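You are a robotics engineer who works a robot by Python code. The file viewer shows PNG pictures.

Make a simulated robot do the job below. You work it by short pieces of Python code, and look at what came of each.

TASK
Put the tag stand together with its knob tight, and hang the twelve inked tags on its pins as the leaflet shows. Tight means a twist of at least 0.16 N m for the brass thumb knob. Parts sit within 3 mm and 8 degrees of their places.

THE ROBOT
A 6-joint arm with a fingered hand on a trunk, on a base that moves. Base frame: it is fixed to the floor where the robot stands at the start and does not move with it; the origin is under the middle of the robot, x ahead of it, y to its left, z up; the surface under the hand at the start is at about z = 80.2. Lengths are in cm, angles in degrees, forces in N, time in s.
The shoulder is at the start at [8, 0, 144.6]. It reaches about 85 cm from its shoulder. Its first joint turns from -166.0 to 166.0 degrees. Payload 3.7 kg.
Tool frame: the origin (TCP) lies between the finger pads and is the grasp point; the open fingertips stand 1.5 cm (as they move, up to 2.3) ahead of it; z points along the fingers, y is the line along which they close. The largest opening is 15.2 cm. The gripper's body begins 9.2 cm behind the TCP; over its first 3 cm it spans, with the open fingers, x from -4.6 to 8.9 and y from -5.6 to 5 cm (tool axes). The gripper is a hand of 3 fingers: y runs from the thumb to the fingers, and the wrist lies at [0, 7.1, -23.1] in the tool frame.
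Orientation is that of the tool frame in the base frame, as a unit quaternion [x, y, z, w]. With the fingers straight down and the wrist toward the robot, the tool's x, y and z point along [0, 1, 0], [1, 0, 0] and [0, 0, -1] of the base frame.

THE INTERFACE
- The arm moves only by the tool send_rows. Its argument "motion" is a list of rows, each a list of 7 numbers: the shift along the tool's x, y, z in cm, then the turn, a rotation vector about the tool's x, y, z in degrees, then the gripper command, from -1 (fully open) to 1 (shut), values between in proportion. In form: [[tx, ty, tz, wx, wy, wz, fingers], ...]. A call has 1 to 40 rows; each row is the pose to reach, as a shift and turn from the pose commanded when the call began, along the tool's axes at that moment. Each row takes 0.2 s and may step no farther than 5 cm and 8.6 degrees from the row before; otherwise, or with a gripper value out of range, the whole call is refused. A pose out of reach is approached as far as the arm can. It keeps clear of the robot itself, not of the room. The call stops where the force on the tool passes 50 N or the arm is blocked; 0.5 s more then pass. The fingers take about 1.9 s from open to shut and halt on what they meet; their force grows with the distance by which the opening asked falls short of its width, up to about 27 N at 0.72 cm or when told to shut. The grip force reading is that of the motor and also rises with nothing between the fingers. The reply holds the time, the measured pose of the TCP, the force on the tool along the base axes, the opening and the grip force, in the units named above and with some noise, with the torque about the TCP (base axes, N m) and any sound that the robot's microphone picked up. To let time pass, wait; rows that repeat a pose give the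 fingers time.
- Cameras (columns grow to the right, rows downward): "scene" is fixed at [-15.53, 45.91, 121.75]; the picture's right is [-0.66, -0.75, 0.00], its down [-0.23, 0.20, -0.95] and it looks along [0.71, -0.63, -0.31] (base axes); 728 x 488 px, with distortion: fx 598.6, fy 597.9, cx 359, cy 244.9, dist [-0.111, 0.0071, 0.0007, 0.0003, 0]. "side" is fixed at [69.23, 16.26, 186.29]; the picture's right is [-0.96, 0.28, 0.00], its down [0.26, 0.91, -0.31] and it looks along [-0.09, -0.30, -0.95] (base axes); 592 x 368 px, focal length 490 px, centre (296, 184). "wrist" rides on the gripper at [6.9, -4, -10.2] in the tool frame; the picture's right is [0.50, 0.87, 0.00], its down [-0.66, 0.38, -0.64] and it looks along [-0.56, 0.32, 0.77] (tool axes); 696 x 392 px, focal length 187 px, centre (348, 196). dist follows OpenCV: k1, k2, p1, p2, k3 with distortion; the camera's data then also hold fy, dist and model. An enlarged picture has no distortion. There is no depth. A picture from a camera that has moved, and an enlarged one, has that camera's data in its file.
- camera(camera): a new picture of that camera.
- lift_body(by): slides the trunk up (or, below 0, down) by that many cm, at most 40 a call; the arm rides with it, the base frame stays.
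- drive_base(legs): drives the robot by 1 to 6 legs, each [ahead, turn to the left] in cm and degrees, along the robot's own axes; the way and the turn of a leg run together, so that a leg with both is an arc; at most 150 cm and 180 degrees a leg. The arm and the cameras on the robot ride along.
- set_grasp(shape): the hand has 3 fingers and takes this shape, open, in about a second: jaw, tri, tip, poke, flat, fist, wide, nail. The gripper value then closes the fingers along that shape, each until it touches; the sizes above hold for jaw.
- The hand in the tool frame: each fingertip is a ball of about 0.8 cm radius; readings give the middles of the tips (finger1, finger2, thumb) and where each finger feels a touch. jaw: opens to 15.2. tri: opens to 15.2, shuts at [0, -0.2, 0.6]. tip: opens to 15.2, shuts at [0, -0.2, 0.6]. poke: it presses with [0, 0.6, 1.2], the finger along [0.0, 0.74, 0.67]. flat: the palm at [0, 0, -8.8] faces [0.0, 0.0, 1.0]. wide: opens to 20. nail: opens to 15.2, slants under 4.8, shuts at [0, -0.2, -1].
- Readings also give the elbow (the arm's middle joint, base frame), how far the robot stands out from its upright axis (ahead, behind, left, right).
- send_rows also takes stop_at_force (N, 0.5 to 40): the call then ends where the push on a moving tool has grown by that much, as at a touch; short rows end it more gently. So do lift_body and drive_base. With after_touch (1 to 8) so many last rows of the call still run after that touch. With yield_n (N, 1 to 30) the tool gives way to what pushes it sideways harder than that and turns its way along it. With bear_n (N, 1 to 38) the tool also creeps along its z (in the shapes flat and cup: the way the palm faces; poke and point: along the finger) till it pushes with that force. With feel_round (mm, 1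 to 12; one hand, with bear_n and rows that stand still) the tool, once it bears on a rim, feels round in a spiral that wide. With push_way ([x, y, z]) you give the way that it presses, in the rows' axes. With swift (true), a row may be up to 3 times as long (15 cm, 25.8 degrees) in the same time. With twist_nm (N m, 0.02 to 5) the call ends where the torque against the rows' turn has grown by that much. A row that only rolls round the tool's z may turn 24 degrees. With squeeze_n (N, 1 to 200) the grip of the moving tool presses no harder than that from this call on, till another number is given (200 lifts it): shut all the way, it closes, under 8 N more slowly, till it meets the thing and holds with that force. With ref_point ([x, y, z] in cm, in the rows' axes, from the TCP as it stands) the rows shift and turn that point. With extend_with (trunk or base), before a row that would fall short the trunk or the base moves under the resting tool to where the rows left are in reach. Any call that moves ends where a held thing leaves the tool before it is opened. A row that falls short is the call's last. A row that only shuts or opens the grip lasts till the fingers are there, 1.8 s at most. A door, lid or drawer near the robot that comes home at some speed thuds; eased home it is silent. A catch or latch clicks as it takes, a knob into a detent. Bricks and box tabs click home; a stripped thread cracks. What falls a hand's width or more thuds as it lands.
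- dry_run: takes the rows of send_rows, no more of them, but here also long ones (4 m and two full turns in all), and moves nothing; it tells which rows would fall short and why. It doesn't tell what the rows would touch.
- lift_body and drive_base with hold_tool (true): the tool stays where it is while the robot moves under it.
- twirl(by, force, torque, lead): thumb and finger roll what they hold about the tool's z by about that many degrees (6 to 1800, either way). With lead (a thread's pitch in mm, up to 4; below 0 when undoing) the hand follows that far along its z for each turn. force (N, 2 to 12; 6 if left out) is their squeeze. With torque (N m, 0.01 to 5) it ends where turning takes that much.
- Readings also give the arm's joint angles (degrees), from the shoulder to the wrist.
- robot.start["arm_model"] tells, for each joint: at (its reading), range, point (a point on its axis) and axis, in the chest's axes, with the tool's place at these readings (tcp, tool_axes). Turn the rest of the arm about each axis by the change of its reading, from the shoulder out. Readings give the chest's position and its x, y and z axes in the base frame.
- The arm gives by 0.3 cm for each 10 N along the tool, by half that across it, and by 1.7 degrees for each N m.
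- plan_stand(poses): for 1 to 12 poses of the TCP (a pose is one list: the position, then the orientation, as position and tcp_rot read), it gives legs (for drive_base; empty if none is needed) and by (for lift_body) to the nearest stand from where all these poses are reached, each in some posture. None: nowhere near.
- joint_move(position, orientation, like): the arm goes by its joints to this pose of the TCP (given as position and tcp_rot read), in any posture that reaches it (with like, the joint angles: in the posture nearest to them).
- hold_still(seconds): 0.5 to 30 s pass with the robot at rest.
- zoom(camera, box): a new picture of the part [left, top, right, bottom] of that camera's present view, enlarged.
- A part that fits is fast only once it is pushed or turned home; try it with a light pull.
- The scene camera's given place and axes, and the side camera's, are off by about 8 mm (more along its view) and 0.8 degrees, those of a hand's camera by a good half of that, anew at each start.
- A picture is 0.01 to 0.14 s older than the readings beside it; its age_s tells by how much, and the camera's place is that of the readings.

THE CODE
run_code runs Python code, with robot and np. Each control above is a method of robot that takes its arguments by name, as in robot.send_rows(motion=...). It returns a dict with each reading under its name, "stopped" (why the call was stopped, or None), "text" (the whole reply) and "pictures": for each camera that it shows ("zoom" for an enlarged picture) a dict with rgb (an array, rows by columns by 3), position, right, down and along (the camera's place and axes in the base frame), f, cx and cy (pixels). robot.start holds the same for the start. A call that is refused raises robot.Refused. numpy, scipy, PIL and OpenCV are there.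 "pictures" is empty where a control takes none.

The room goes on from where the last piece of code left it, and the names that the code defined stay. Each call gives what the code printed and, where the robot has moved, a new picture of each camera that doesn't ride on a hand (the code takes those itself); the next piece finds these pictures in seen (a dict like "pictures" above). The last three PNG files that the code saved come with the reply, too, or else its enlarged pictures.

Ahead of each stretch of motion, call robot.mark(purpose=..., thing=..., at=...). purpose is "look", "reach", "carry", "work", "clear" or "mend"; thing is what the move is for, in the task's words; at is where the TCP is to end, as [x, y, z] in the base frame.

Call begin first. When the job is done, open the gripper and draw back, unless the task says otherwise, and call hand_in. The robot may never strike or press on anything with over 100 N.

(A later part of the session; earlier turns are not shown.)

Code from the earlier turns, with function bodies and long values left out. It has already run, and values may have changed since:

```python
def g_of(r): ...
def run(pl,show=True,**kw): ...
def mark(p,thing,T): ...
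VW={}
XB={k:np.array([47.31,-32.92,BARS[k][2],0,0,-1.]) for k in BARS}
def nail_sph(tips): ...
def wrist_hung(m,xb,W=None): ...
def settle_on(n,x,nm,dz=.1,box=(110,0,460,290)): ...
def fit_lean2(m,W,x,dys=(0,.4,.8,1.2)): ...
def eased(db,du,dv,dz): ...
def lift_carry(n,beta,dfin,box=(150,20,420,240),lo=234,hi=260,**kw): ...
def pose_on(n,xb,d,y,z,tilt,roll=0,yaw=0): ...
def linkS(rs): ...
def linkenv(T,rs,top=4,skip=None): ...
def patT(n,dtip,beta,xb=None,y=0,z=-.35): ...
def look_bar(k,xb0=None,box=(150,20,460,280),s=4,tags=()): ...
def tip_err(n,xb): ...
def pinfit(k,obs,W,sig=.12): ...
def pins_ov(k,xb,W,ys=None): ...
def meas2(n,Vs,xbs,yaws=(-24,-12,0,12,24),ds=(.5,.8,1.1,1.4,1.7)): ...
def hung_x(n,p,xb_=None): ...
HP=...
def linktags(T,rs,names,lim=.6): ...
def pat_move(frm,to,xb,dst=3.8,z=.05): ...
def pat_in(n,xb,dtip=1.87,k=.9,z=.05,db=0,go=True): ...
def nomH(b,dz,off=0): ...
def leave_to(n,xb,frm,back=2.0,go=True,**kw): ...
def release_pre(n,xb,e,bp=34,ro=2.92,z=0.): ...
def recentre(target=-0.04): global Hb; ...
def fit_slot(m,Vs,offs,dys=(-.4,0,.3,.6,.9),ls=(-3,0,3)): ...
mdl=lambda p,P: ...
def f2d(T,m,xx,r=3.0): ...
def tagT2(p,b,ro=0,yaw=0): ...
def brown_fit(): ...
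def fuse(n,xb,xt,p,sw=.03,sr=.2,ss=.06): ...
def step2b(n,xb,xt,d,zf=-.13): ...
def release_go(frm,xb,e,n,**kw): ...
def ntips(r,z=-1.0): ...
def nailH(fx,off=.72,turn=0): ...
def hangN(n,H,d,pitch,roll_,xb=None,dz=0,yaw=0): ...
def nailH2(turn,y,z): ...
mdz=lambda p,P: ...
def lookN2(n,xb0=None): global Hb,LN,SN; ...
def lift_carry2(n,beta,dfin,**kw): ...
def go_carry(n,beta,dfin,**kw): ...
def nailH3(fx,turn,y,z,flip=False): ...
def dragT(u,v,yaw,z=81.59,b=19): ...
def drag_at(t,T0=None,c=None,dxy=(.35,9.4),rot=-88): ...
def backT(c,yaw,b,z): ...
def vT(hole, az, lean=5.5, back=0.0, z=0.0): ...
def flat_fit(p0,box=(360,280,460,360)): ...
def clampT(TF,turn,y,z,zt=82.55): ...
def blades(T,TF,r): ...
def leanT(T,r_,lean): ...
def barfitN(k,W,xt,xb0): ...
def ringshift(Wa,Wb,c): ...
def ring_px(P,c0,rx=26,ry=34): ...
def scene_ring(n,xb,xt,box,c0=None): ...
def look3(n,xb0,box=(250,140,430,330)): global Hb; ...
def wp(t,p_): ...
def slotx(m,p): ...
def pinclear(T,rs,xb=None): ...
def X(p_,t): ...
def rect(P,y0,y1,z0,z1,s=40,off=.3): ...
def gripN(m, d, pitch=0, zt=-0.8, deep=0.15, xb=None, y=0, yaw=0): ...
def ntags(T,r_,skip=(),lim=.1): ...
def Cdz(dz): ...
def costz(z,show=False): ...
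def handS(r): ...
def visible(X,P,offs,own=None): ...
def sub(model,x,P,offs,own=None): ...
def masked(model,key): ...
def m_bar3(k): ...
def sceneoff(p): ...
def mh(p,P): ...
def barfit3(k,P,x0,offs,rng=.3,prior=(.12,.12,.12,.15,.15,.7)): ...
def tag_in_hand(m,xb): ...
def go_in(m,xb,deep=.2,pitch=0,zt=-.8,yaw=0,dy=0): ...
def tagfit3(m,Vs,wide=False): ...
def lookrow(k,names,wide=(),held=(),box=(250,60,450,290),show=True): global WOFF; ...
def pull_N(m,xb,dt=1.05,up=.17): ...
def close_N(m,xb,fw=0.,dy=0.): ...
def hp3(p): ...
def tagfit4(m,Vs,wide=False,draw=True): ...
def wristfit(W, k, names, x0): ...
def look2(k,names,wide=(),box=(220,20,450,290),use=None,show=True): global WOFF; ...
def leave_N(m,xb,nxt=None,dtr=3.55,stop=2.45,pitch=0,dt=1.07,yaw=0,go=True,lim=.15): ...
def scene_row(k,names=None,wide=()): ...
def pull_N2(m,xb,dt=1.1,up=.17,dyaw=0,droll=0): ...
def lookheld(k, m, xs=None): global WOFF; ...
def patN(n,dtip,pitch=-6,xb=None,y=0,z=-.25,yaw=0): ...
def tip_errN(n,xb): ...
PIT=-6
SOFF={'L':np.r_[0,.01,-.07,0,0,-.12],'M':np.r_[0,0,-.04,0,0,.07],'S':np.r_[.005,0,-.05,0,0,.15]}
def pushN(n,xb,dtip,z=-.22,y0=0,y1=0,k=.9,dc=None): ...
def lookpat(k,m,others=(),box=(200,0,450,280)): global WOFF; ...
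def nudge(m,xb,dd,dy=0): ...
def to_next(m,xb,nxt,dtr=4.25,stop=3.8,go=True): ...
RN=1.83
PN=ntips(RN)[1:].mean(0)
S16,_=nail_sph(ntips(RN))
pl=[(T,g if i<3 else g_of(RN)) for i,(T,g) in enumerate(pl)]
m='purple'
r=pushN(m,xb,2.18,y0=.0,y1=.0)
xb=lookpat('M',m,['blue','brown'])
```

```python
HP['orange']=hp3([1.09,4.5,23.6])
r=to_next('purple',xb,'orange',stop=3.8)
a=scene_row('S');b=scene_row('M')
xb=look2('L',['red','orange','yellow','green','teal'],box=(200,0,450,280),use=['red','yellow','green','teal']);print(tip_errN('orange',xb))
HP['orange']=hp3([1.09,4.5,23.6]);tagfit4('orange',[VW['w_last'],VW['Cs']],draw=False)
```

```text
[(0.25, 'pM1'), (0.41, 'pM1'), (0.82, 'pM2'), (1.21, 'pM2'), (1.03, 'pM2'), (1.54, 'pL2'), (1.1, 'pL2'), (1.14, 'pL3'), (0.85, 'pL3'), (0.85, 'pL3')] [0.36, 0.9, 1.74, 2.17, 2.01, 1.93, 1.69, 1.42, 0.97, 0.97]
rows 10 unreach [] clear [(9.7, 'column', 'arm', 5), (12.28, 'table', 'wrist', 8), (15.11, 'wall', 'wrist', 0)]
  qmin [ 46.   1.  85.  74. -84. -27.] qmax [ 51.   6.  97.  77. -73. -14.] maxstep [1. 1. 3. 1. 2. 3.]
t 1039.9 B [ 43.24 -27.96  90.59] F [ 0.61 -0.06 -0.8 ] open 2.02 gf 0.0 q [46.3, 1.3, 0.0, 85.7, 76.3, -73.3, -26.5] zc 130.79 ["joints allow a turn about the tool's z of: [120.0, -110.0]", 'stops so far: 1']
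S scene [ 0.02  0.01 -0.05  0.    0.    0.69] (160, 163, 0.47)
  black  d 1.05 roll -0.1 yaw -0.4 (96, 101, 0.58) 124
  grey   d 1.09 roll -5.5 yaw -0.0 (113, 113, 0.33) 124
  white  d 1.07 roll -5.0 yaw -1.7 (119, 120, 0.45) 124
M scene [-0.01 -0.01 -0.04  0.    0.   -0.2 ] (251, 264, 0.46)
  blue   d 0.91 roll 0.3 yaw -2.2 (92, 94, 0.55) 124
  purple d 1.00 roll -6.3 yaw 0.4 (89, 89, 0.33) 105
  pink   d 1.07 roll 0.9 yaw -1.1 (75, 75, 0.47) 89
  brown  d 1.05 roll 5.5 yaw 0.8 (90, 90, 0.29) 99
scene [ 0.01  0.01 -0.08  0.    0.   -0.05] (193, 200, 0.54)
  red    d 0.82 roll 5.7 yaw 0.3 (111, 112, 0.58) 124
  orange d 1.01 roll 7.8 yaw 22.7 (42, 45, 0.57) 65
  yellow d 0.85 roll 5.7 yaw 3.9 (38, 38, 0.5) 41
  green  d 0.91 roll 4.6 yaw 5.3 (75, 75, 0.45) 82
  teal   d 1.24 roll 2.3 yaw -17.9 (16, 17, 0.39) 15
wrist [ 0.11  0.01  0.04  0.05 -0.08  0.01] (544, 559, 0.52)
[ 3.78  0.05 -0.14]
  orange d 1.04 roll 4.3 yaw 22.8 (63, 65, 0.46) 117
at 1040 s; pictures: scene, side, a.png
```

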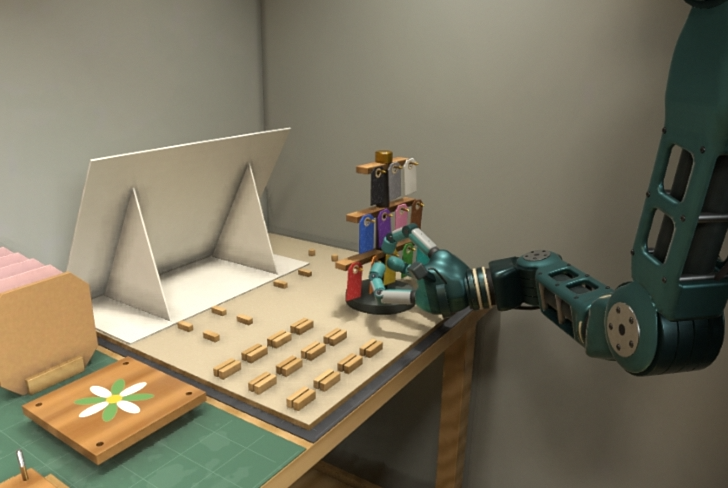

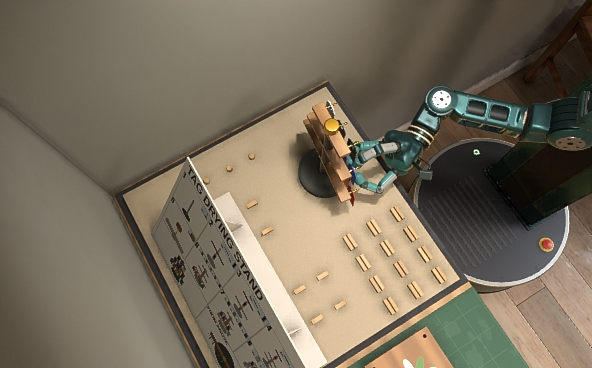

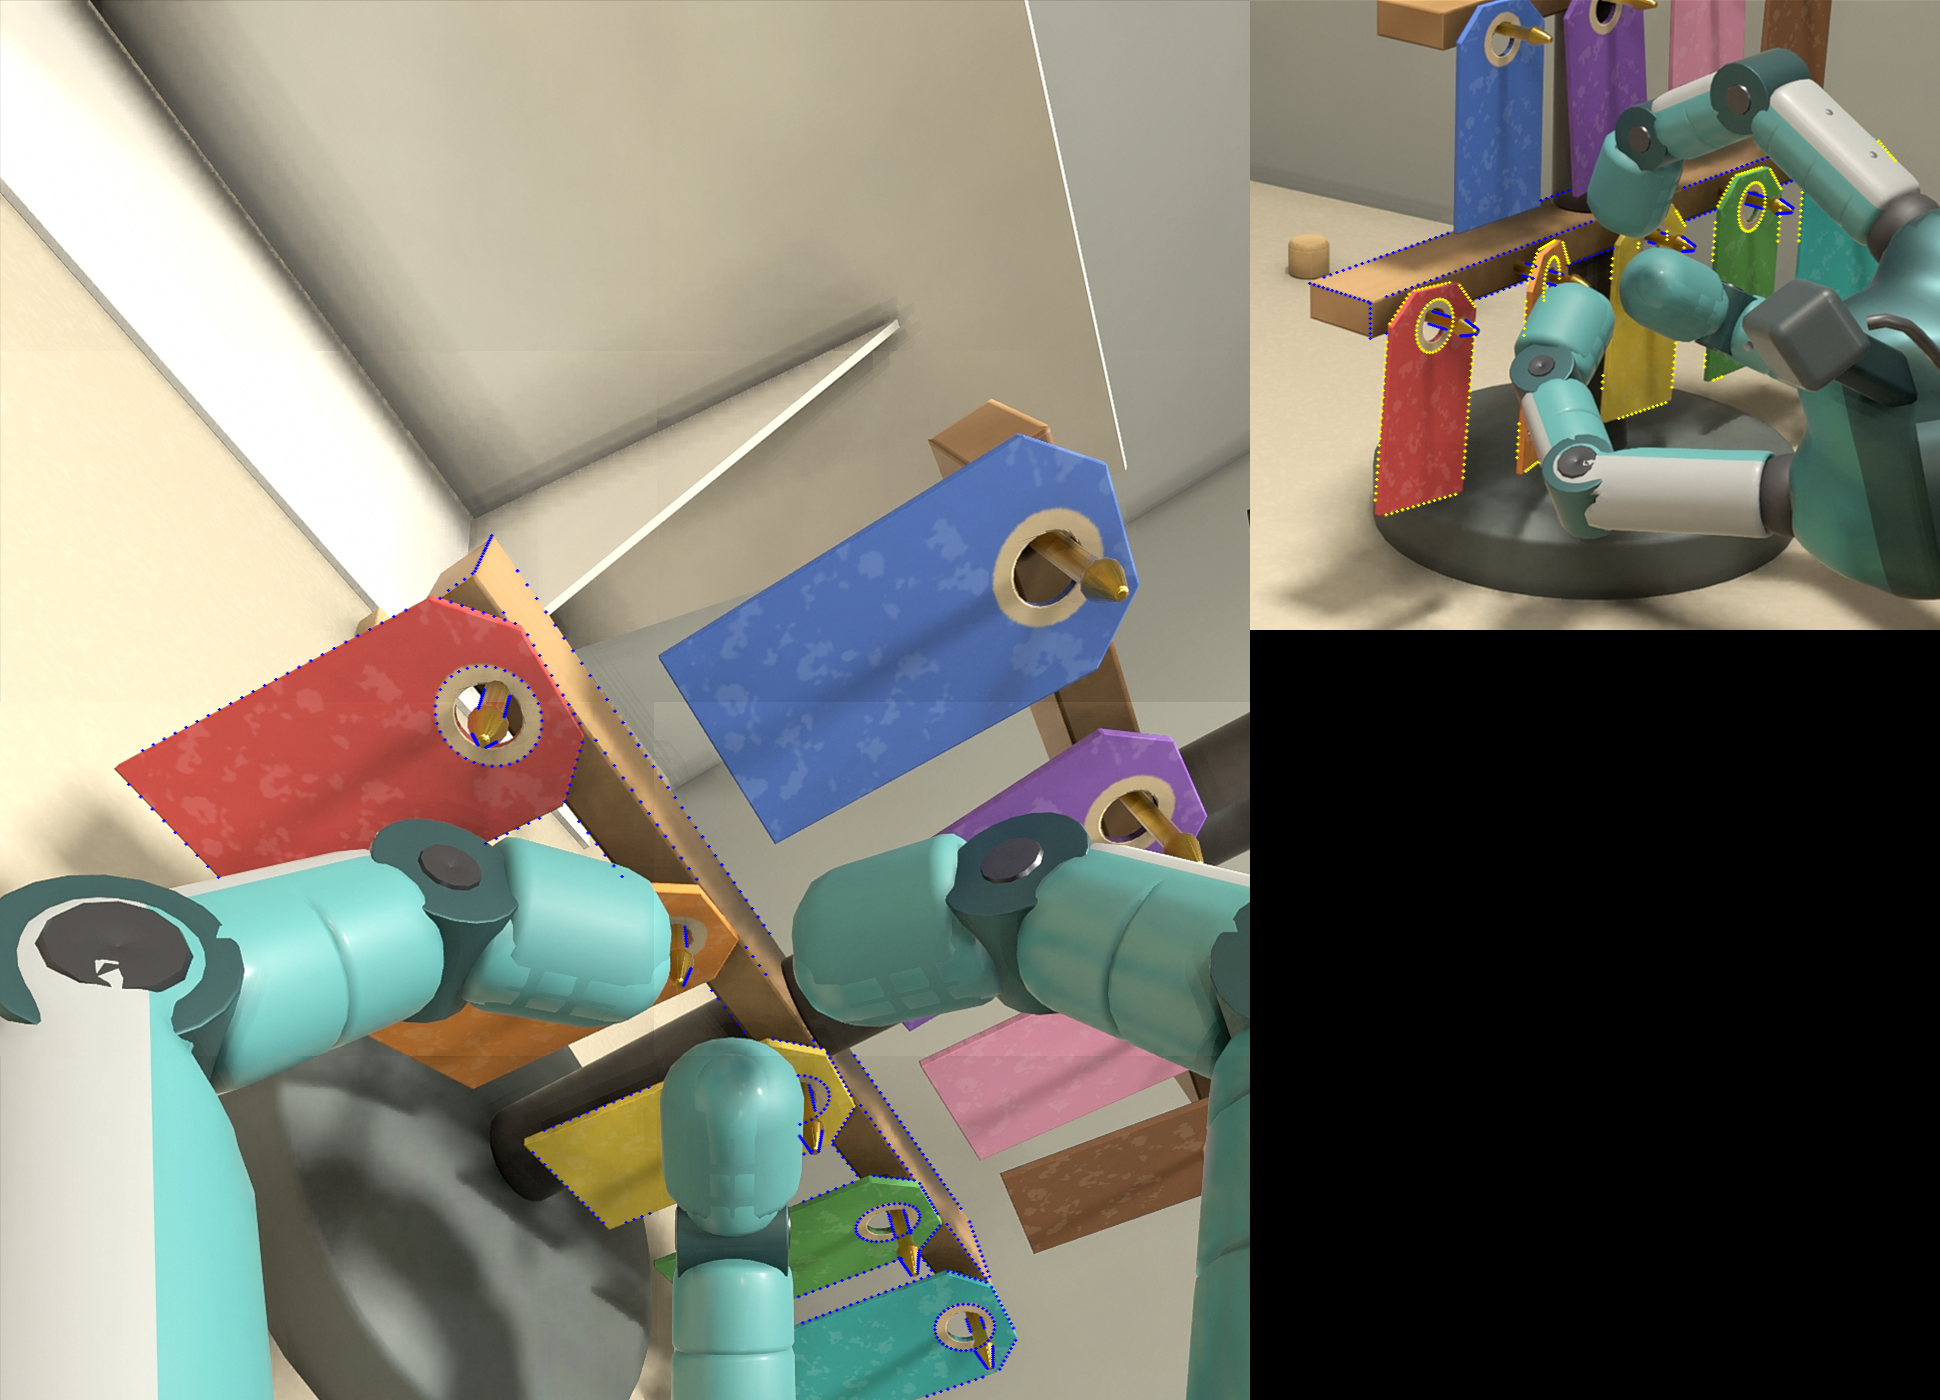

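```python
XB['S'][5]=-4.75;XB['M'][5]=-5.7;SOFF['L'][5]=-.08
m='orange';r=pushN(m,xb,2.2,y0=.0,y1=.0);HP[m]=hp3([1.0,3,3])
xb=lookpat('L',m,['red','green'])
```

```text
t 1041.7 B [ 44.72 -28.24  90.55] F [ 0.1  -0.03  0.8 ] open 2.02 gf 0.1 q [44.7, 3.7, 0.0, 82.7, 76.4, -71.5, -26.8] zc 130.79 ["joints allow a turn about the tool's z of: [120.0, -190.0]", 'stops so far: 1']
None None [[1.63, 0.94, -1.0], [-1.58, 0.9, -0.91], [0.0, -1.82, -1.04]]
wrist [ 0.12 -0.08  0.11 -0.04 -0.1  -0.25] (388, 409, 0.5)
  orange d 1.00 y -0.20 z -0.29 roll 5.8 tilt 0.1 yaw 1.8 (101, 101, 0.33) 104
  orange d 1.02 roll 5.7 yaw 2.7 (39, 39, 0.29) 39
  orange d 1.02 roll 5.6 yaw 2.0 (94, 94, 0.46) 102
tips [ 2.18 -0.08 -0.22]
at 1042 s; pictures: scene, side, a.png
```

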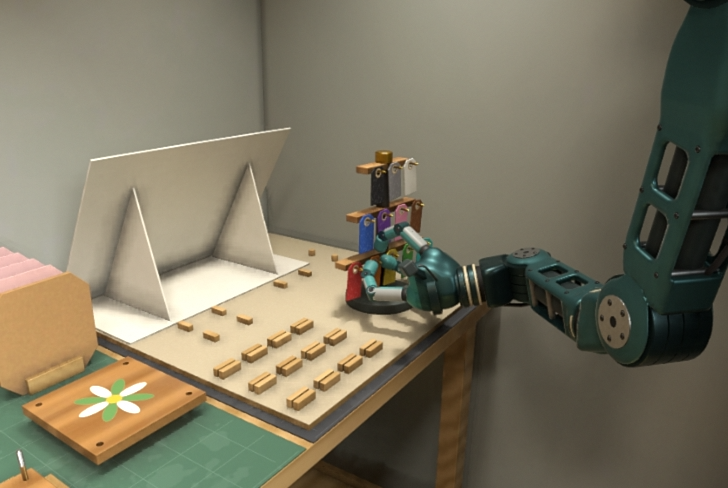

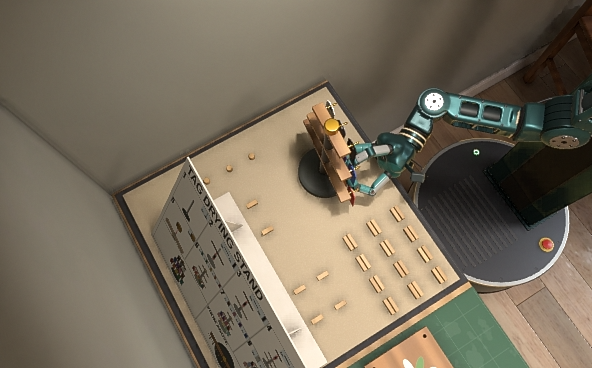

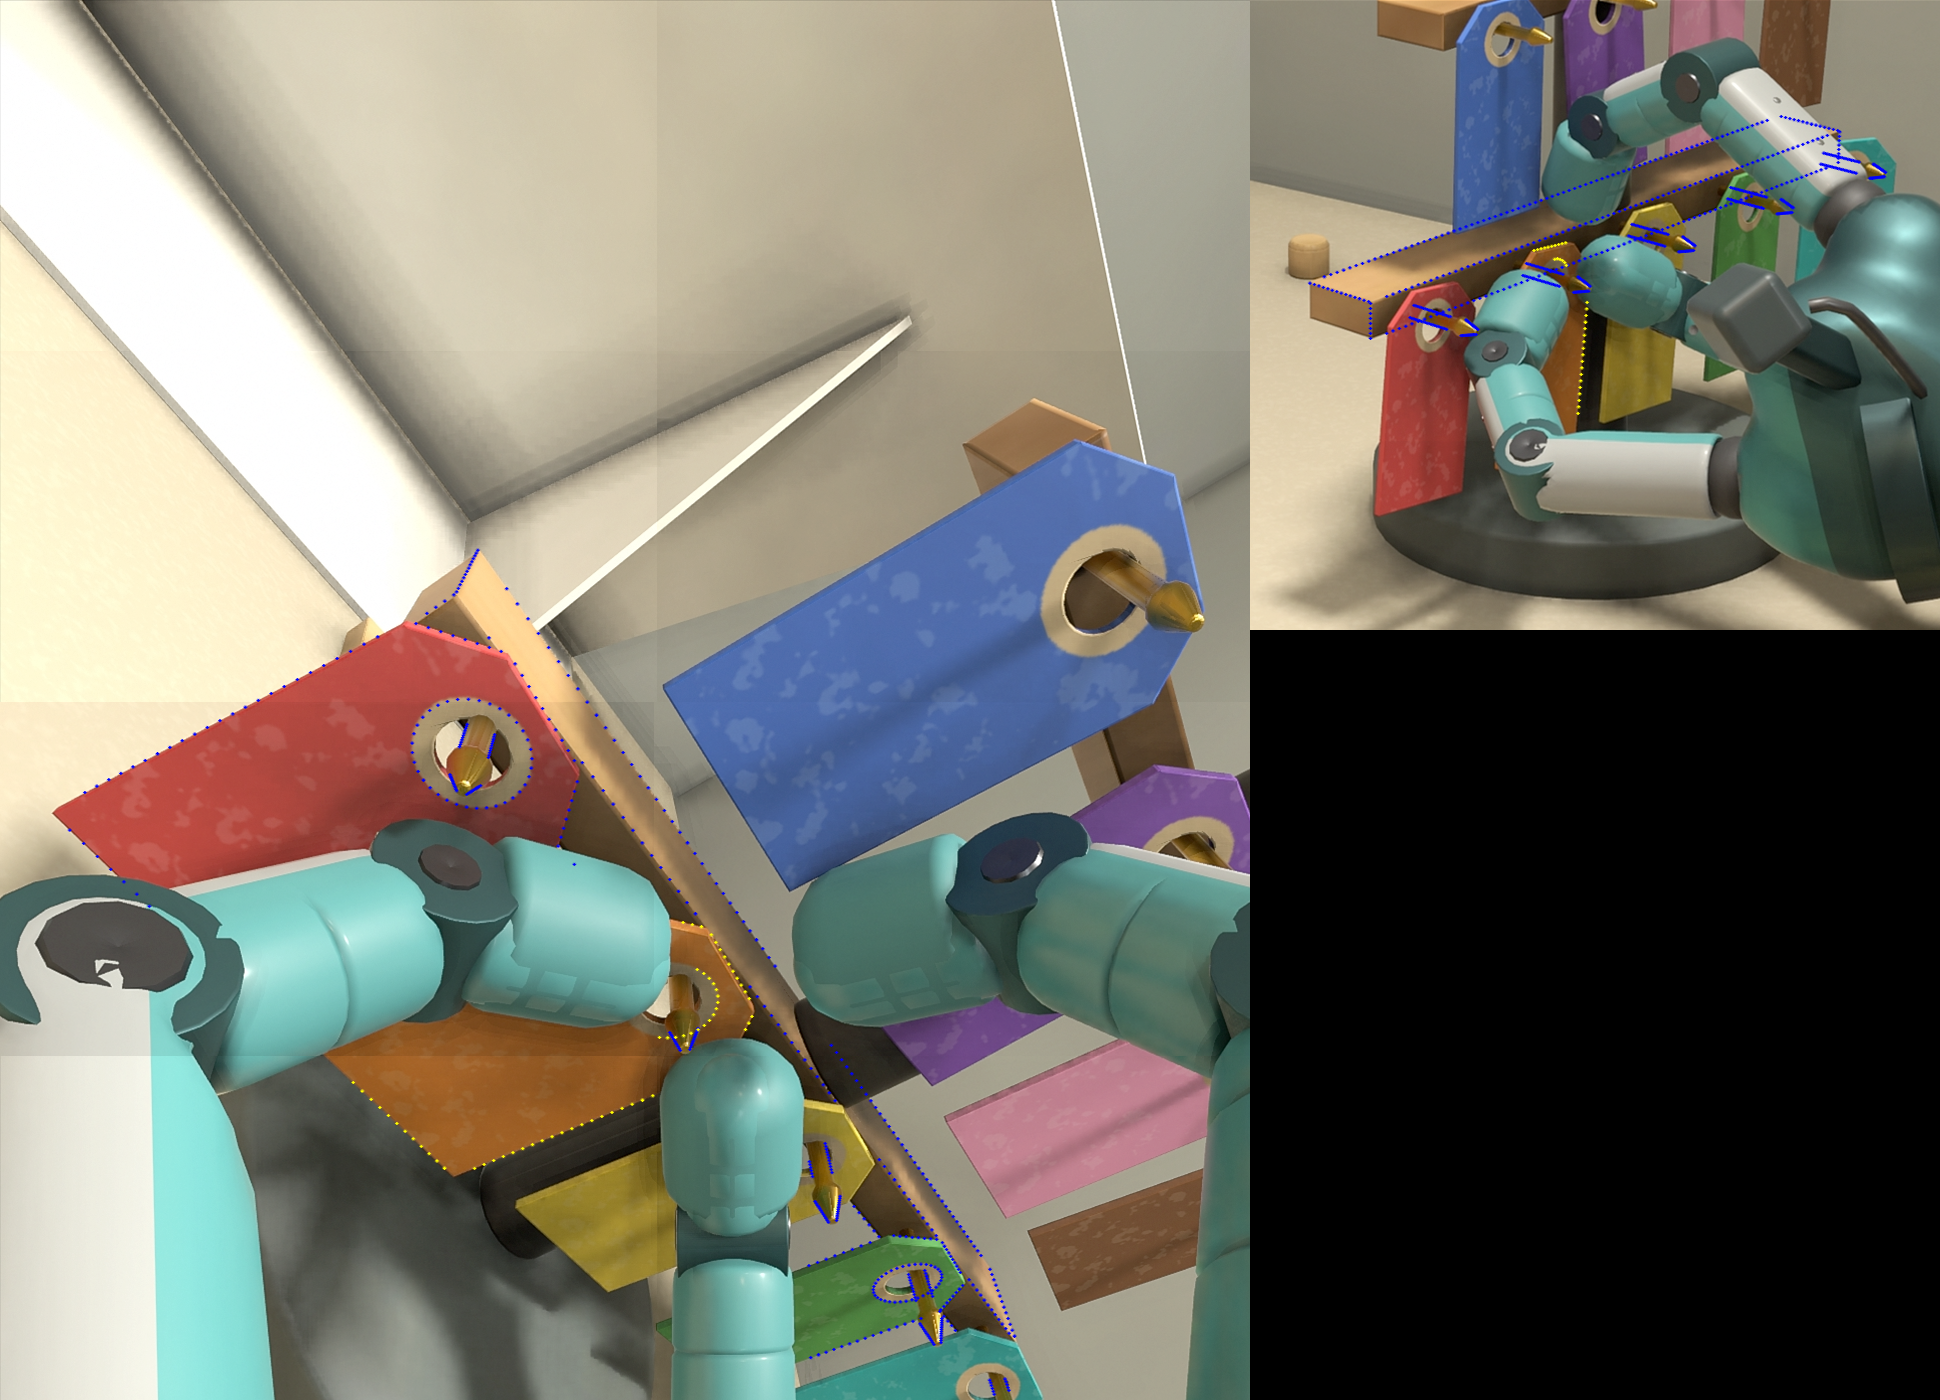

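```python
r=to_next('orange',xb,'teal',stop=3.8)
xb=look2('L',['red','orange','yellow','green','teal'],box=(200,0,450,280),use=['yellow','green','teal']);print(tip_errN('teal',xb))
for m_ in('yellow','green','teal'):
    p0=HP[m_].copy();tagfit4(m_,[VW['w_last'],VW['Cs']],draw=False)
```

```text
[(0.34, 'pL2'), (0.45, 'pL3'), (0.86, 'pL3'), (0.66, 'pL3'), (0.69, 'pL2'), (0.9, 'pL2'), (0.73, 'pL1'), (0.95, 'pL1'), (0.69, 'pL1'), (0.7, 'pL0'), (1.14, 'pL0'), (0.84, 'pL0'), (0.84, 'pL0')] [0.48, 0.98, 1.83, 2.13, 2.24, 2.13, 2.1, 2.08, 1.98, 1.57, 1.34, 0.89, 0.89]
rows 13 unreach [] clear [(5.37, 'wall', 'wrist', 11), (9.7, 'column', 'arm', 2), (11.32, 'table', 'wrist', 0), (17.91, 'pL2', 'wrist', 0), (18.42, 'base', 'wrist', 1)]
  qmin [ 45.   1.  60.  76. -87. -37.] qmax [ 62.  20.  86.  77. -71. -27.] maxstep [2. 3. 4. 0. 2. 2.]
t 1044.6 B [ 41.3  -41.03  90.56] F [0.11 0.8  0.6 ] open 2.02 gf 0.1 q [61.4, 20.0, 0.0, 59.1, 77.0, -86.3, -38.0] zc 130.79 ["joints allow a turn about the tool's z of: [50.0, -120.0]", 'stops so far: 1']
scene [ 0.01  0.01 -0.07  0.    0.   -0.12] (250, 267, 0.56)
  red    d 0.82 roll 5.8 yaw 0.3 (101, 103, 0.46) 124
  orange d 1.01 roll 5.9 yaw 1.7 (113, 113, 0.37) 124
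  yellow d 0.84 roll 5.9 yaw 3.8 (111, 111, 0.37) 124
  green  d 0.90 roll 4.6 yaw 5.4 (111, 111, 0.35) 124
  teal   d 1.17 roll 3.1 yaw -16.4 (70, 72, 0.47) 81
wrist [ 0.11  0.03  0.03 -0.16 -0.09 -0.3 ] (349, 361, 0.52)
[ 3.77 -0.05 -0.28]
  yellow d 0.85 roll 5.9 yaw 3.8 (159, 163, 0.39) 216
  green  d 0.90 roll 4.4 yaw 5.3 (195, 196, 0.41) 226
  teal   d 1.18 roll 3.3 yaw -16.9 (122, 127, 0.46) 161
at 1045 s; pictures: scene, side, a.png
```

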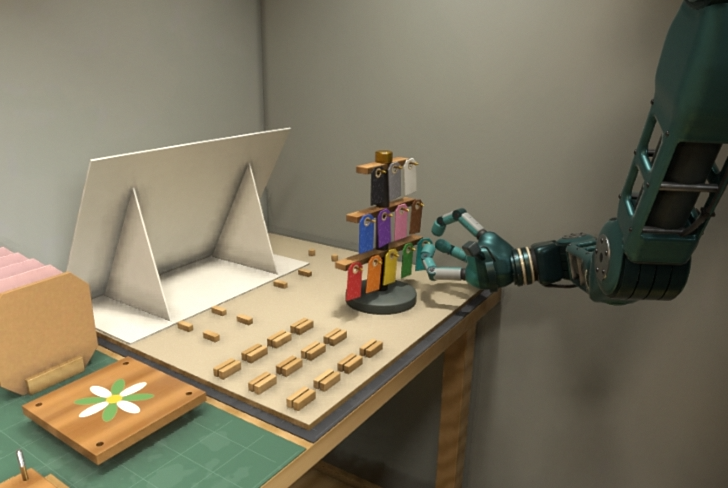

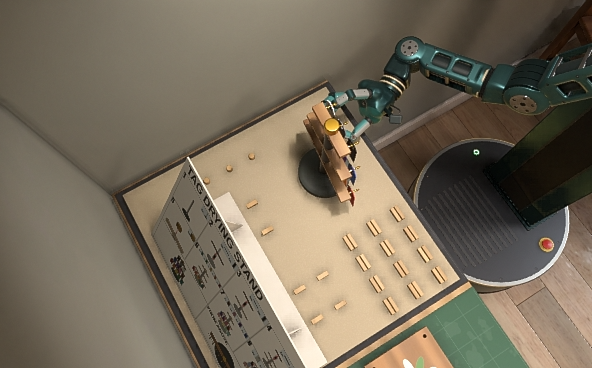

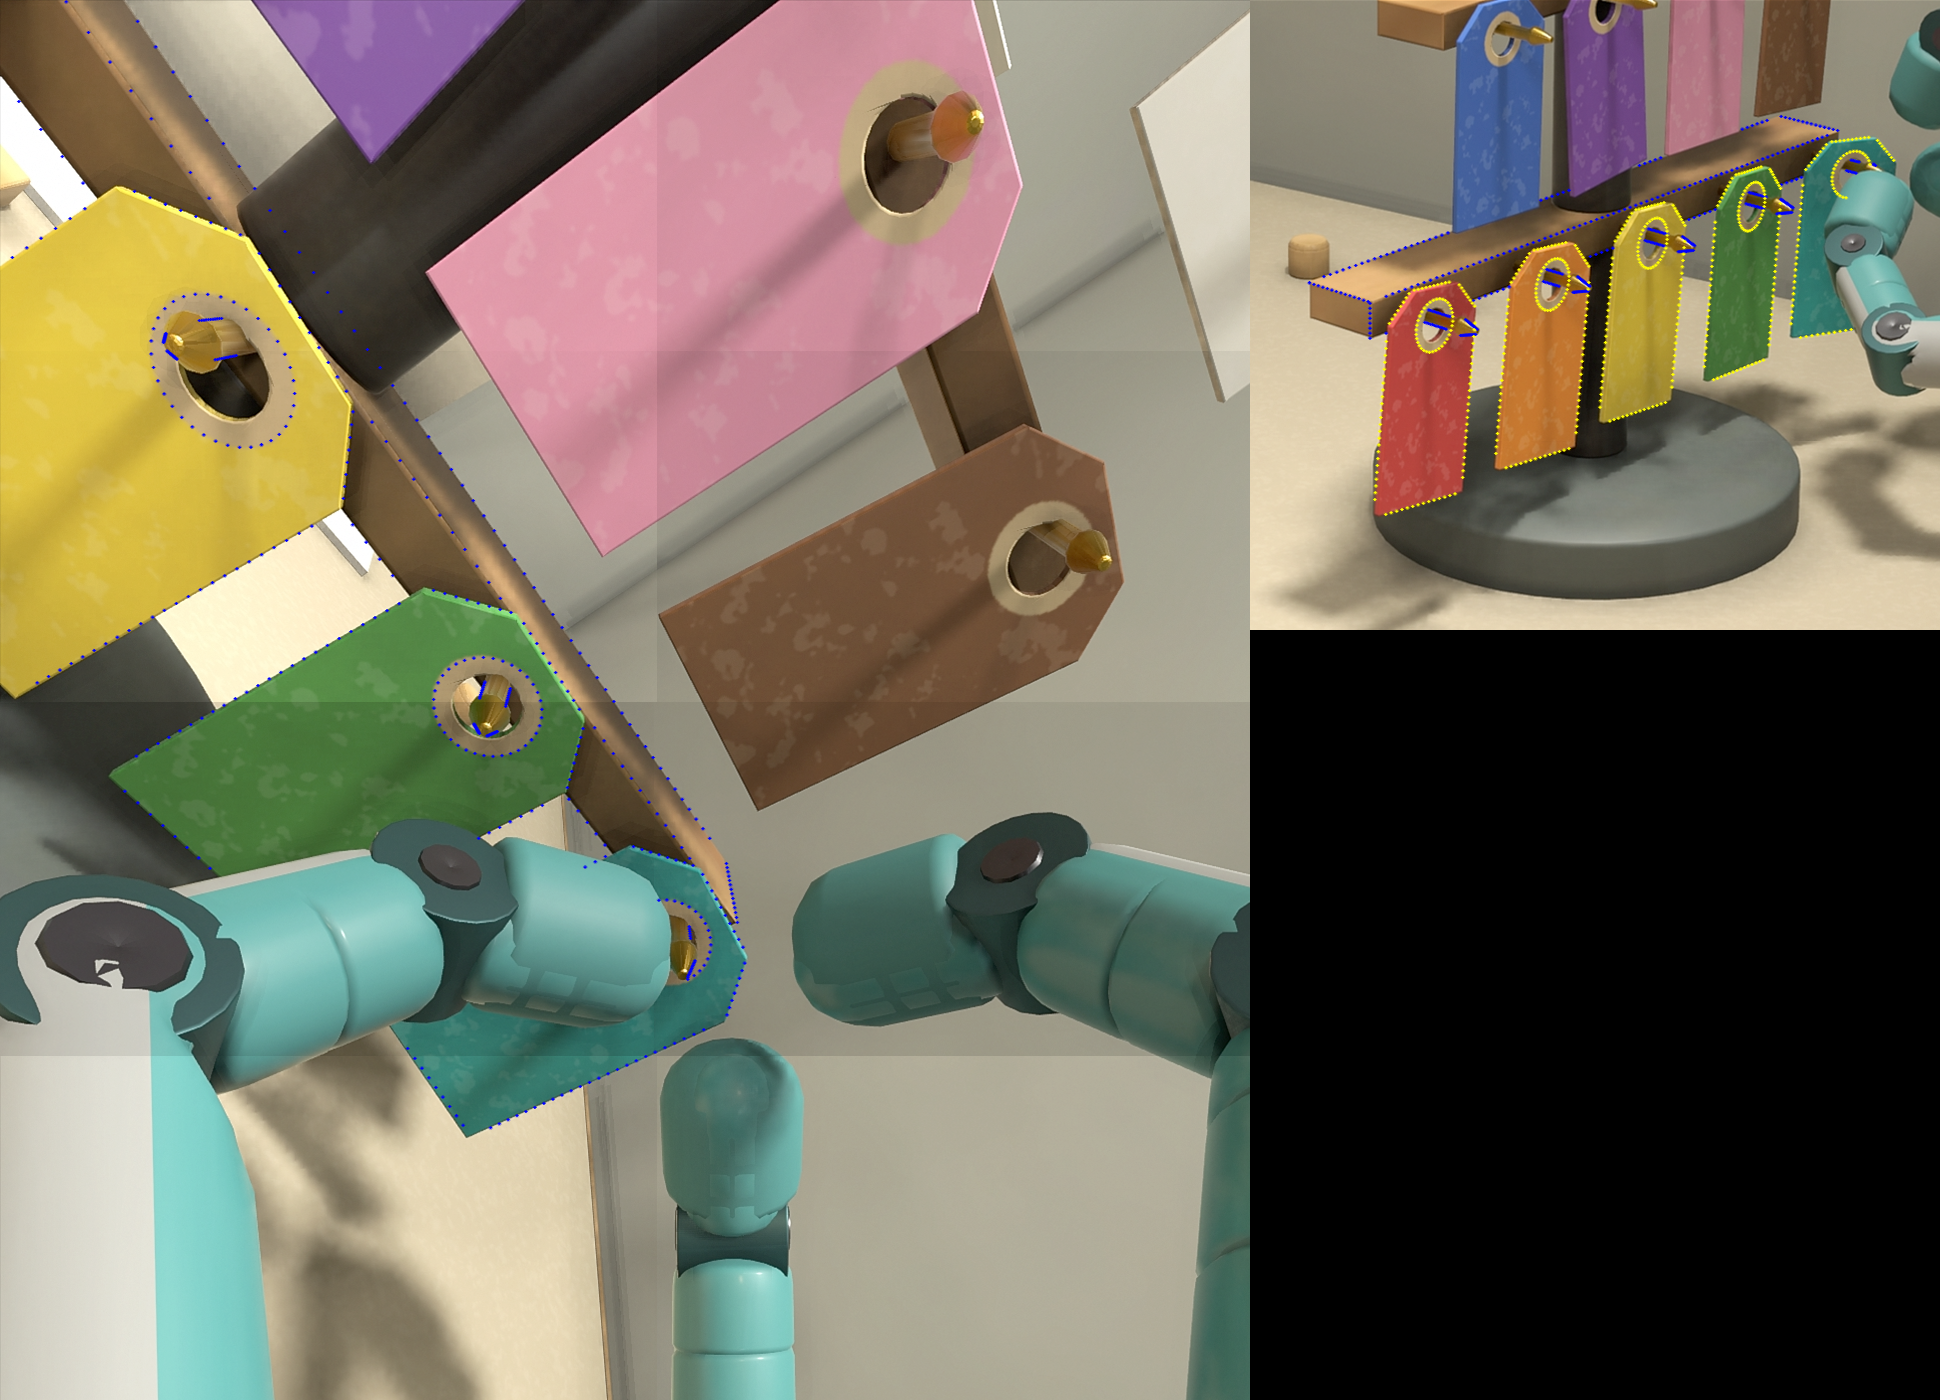

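```python
m='teal';r=pushN(m,xb,2.2,y0=.0,y1=.0);HP[m]=hp3([1.03,4,-1])
xb=lookpat('L',m,['yellow','green'])
```

```text
t 1046.3 B [ 42.82 -41.22  90.49] F [ 0.71 -0.82  0.3 ] open 2.02 gf 0.1 q [59.7, 21.9, 0.0, 56.1, 77.4, -84.3, -38.6] zc 130.79 ["joints allow a turn about the tool's z of: [40.0, -190.0]", 'stops so far: 1']
None None [[1.63, 0.94, -1.0], [-1.58, 0.9, -0.91], [0.0, -1.82, -1.04]]
wrist [ 0.13 -0.04  0.05 -0.07 -0.15 -0.25] (254, 267, 0.54)
  teal   d 1.09 y -0.19 z -0.30 roll 6.1 tilt 0.3 yaw -0.1 (112, 112, 0.39) 120
  teal   d 1.08 roll 5.4 yaw -0.0 (39, 41, 0.35) 45
  teal   d 1.10 roll 5.5 yaw 0.7 (82, 87, 0.56) 111
tips [ 2.25  0.01 -0.28]
at 1046 s; pictures: scene, side, a.png
```

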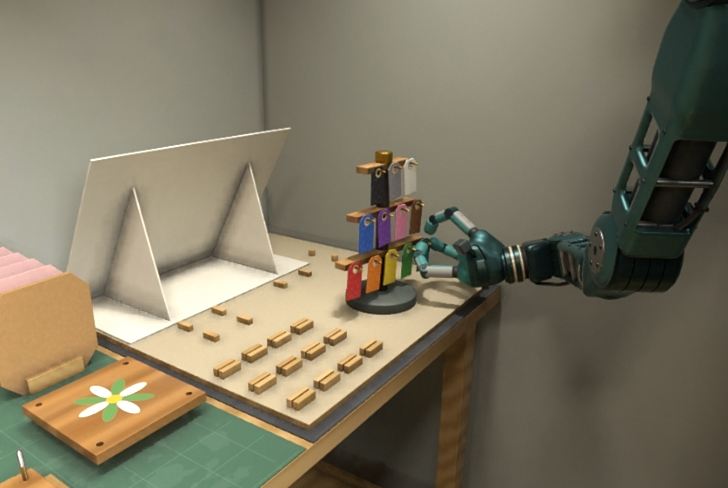

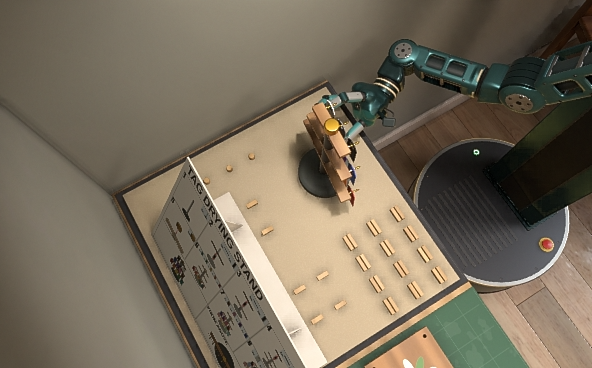

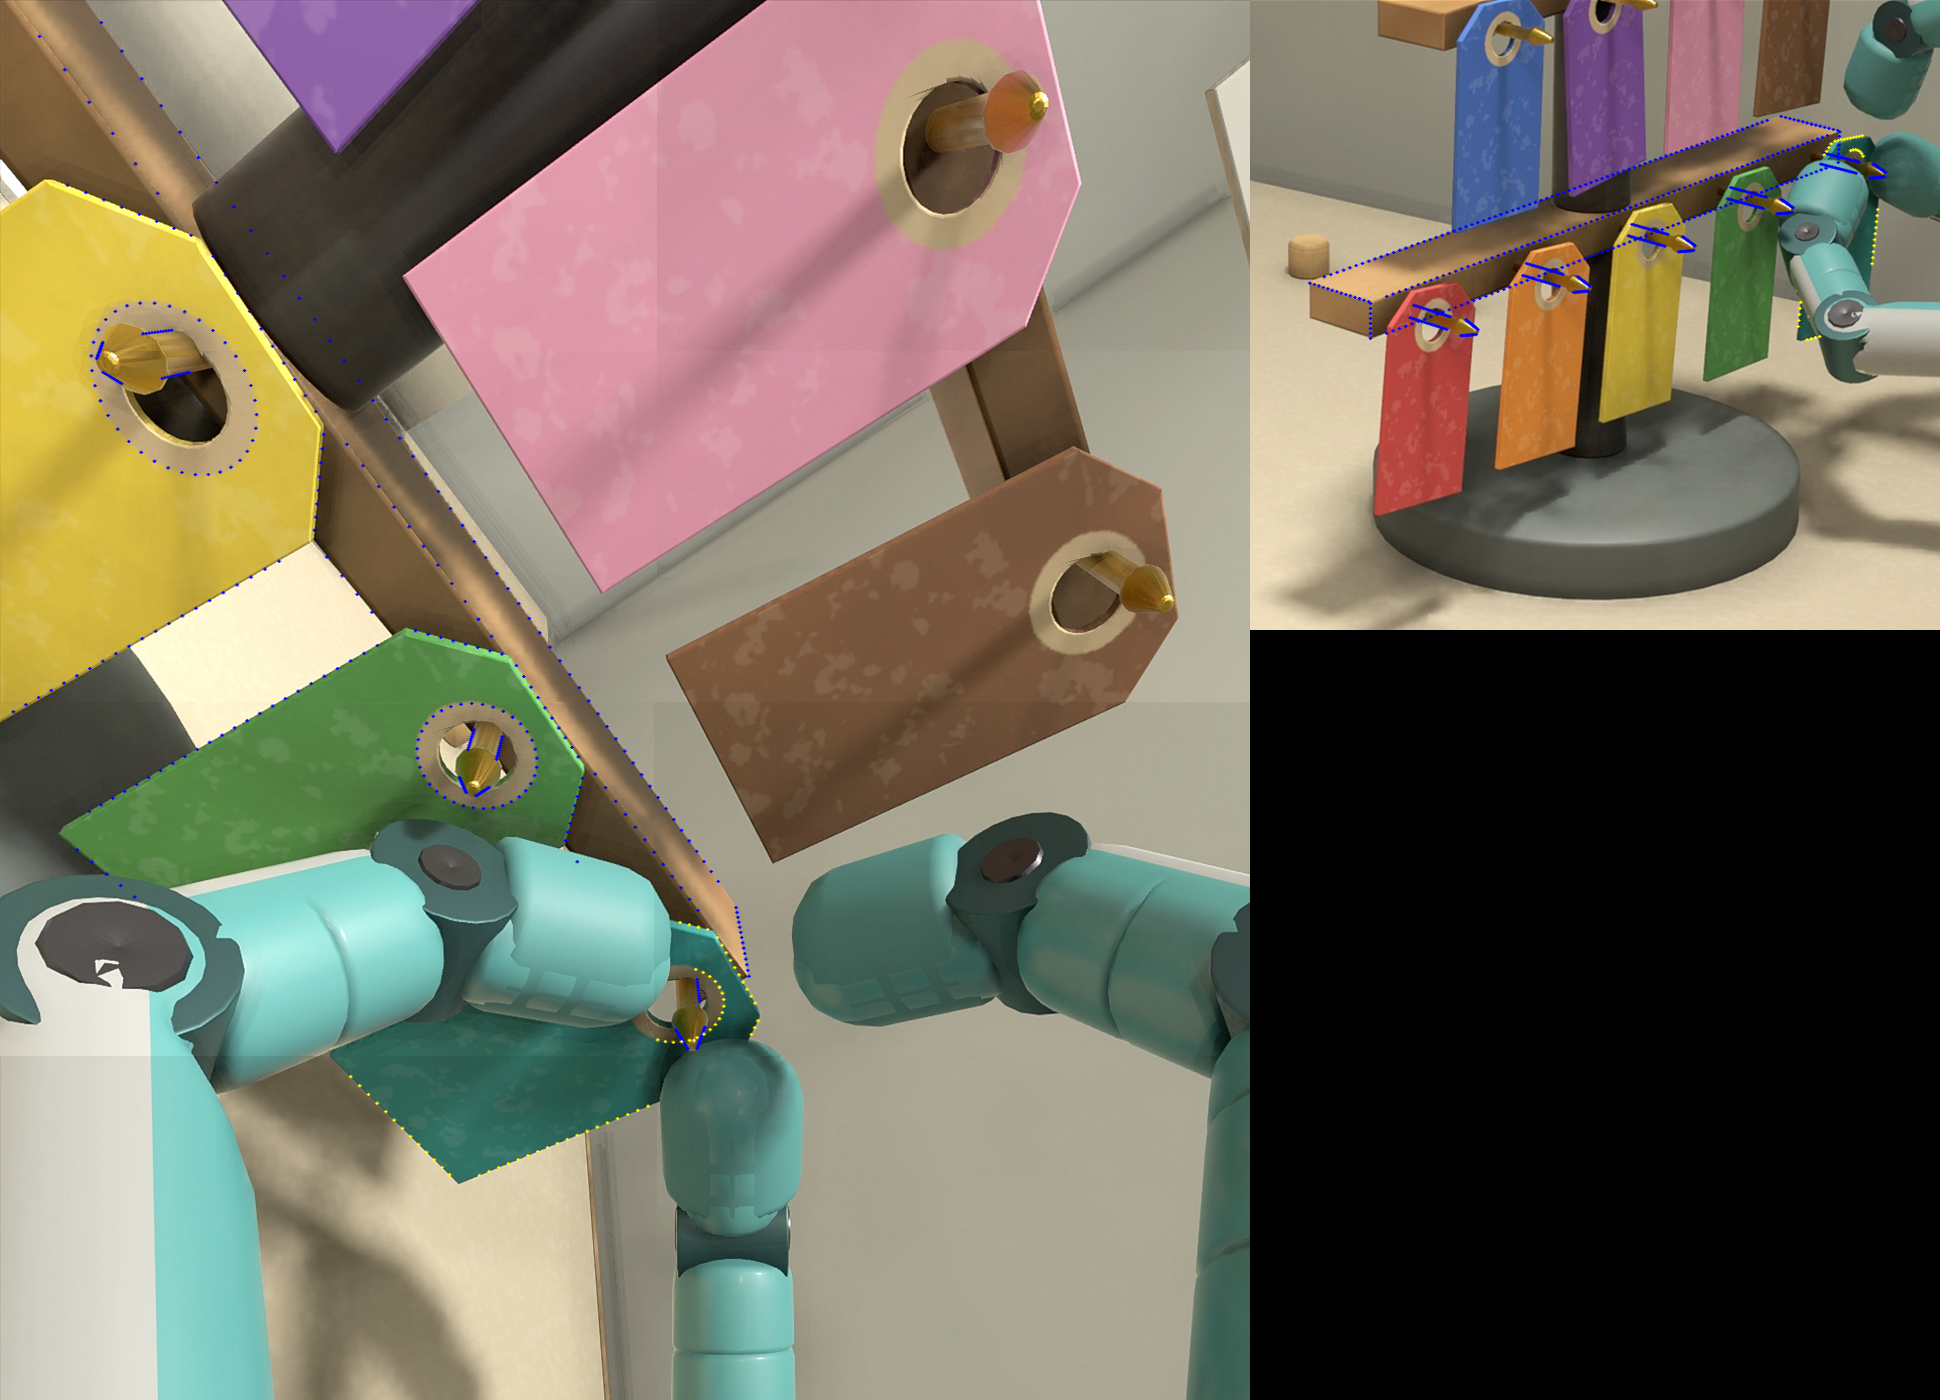

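```python
r=to_next('teal',xb,'green',stop=3.7)
xb=look2('L',['red','orange','yellow','green','teal'],box=(200,0,450,280),use=['orange','yellow','green','teal']);print(tip_errN('green',xb))
m='green';r=pushN(m,xb,2.17,y0=-.03,y1=-.03);HP[m]=hp3([.9,4.6,4])
xb=lookpat('L',m,['orange','yellow','teal'])
```

```text
[(0.46, 'pL0'), (0.52, 'pL0'), (0.97, 'pL0'), (0.71, 'pL0'), (0.69, 'pL1'), (1.13, 'pL1'), (0.8, 'pL1'), (0.8, 'pL1')] [0.8, 1.35, 2.21, 2.3, 2.13, 2.03, 1.49, 1.49]
rows 8 unreach [] clear [(5.33, 'wall', 'wrist', 0), (10.4, 'column', 'arm', 5), (12.59, 'table', 'wrist', 0)]
  qmin [ 57.  12.  56.  77. -86. -39.] qmax [ 61.  21.  71.  77. -83. -33.] maxstep [2. 3. 4. 0. 1. 2.]
t 1048.4 B [ 42.15 -36.66  90.59] F [ 0.65 -0.28 -0.3 ] open 2.02 gf 0.1 q [57.1, 13.1, 0.0, 70.3, 76.5, -83.5, -32.7] zc 130.79 ["joints allow a turn about the tool's z of: [140.0, -120.0]", 'stops so far: 1']
scene [ 0.01  0.02 -0.07  0.    0.   -0.1 ] (219, 232, 0.59)
  red    d 0.81 roll 5.9 yaw -0.0 (99, 103, 0.53) 124
  orange d 1.02 roll 5.7 yaw 1.6 (114, 114, 0.36) 124
  yellow d 0.85 roll 5.9 yaw 3.8 (109, 109, 0.35) 124
  green  d 0.91 roll 4.7 yaw 5.3 (74, 75, 0.38) 86
  teal   d 1.11 roll 5.7 yaw 0.3 (30, 31, 0.22) 31
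wrist [-0.   -0.03  0.01  0.04 -0.03 -0.25] (426, 446, 0.52)
[ 3.64  0.05 -0.21]
t 1050.2 B [ 43.58 -36.93  90.45] F [-0.51  0.03 -0.5 ] open 2.02 gf 0.0 q [55.5, 15.1, 0.0, 67.1, 76.8, -81.7, -33.4] zc 130.79 ["joints allow a turn about the tool's z of: [80.0, -120.0]", 'stops so far: 1']
None None [[1.63, 0.94, -1.0], [-1.58, 0.9, -0.91], [0.0, -1.82, -1.04]]
wrist [ 0.03  0.01  0.07  0.01 -0.19 -0.16] (349, 371, 0.56)
  green  d 0.89 y -0.15 z -0.28 roll 4.6 tilt 0.1 yaw 5.2 (103, 105, 0.39) 110
  green  d 0.90 roll 4.9 yaw 5.7 (41, 41, 0.28) 39
  green  d 0.90 roll 4.4 yaw 5.3 (96, 96, 0.39) 107
tips [ 2.17 -0.02 -0.31]
at 1050 s; pictures: scene, side, a.png
```

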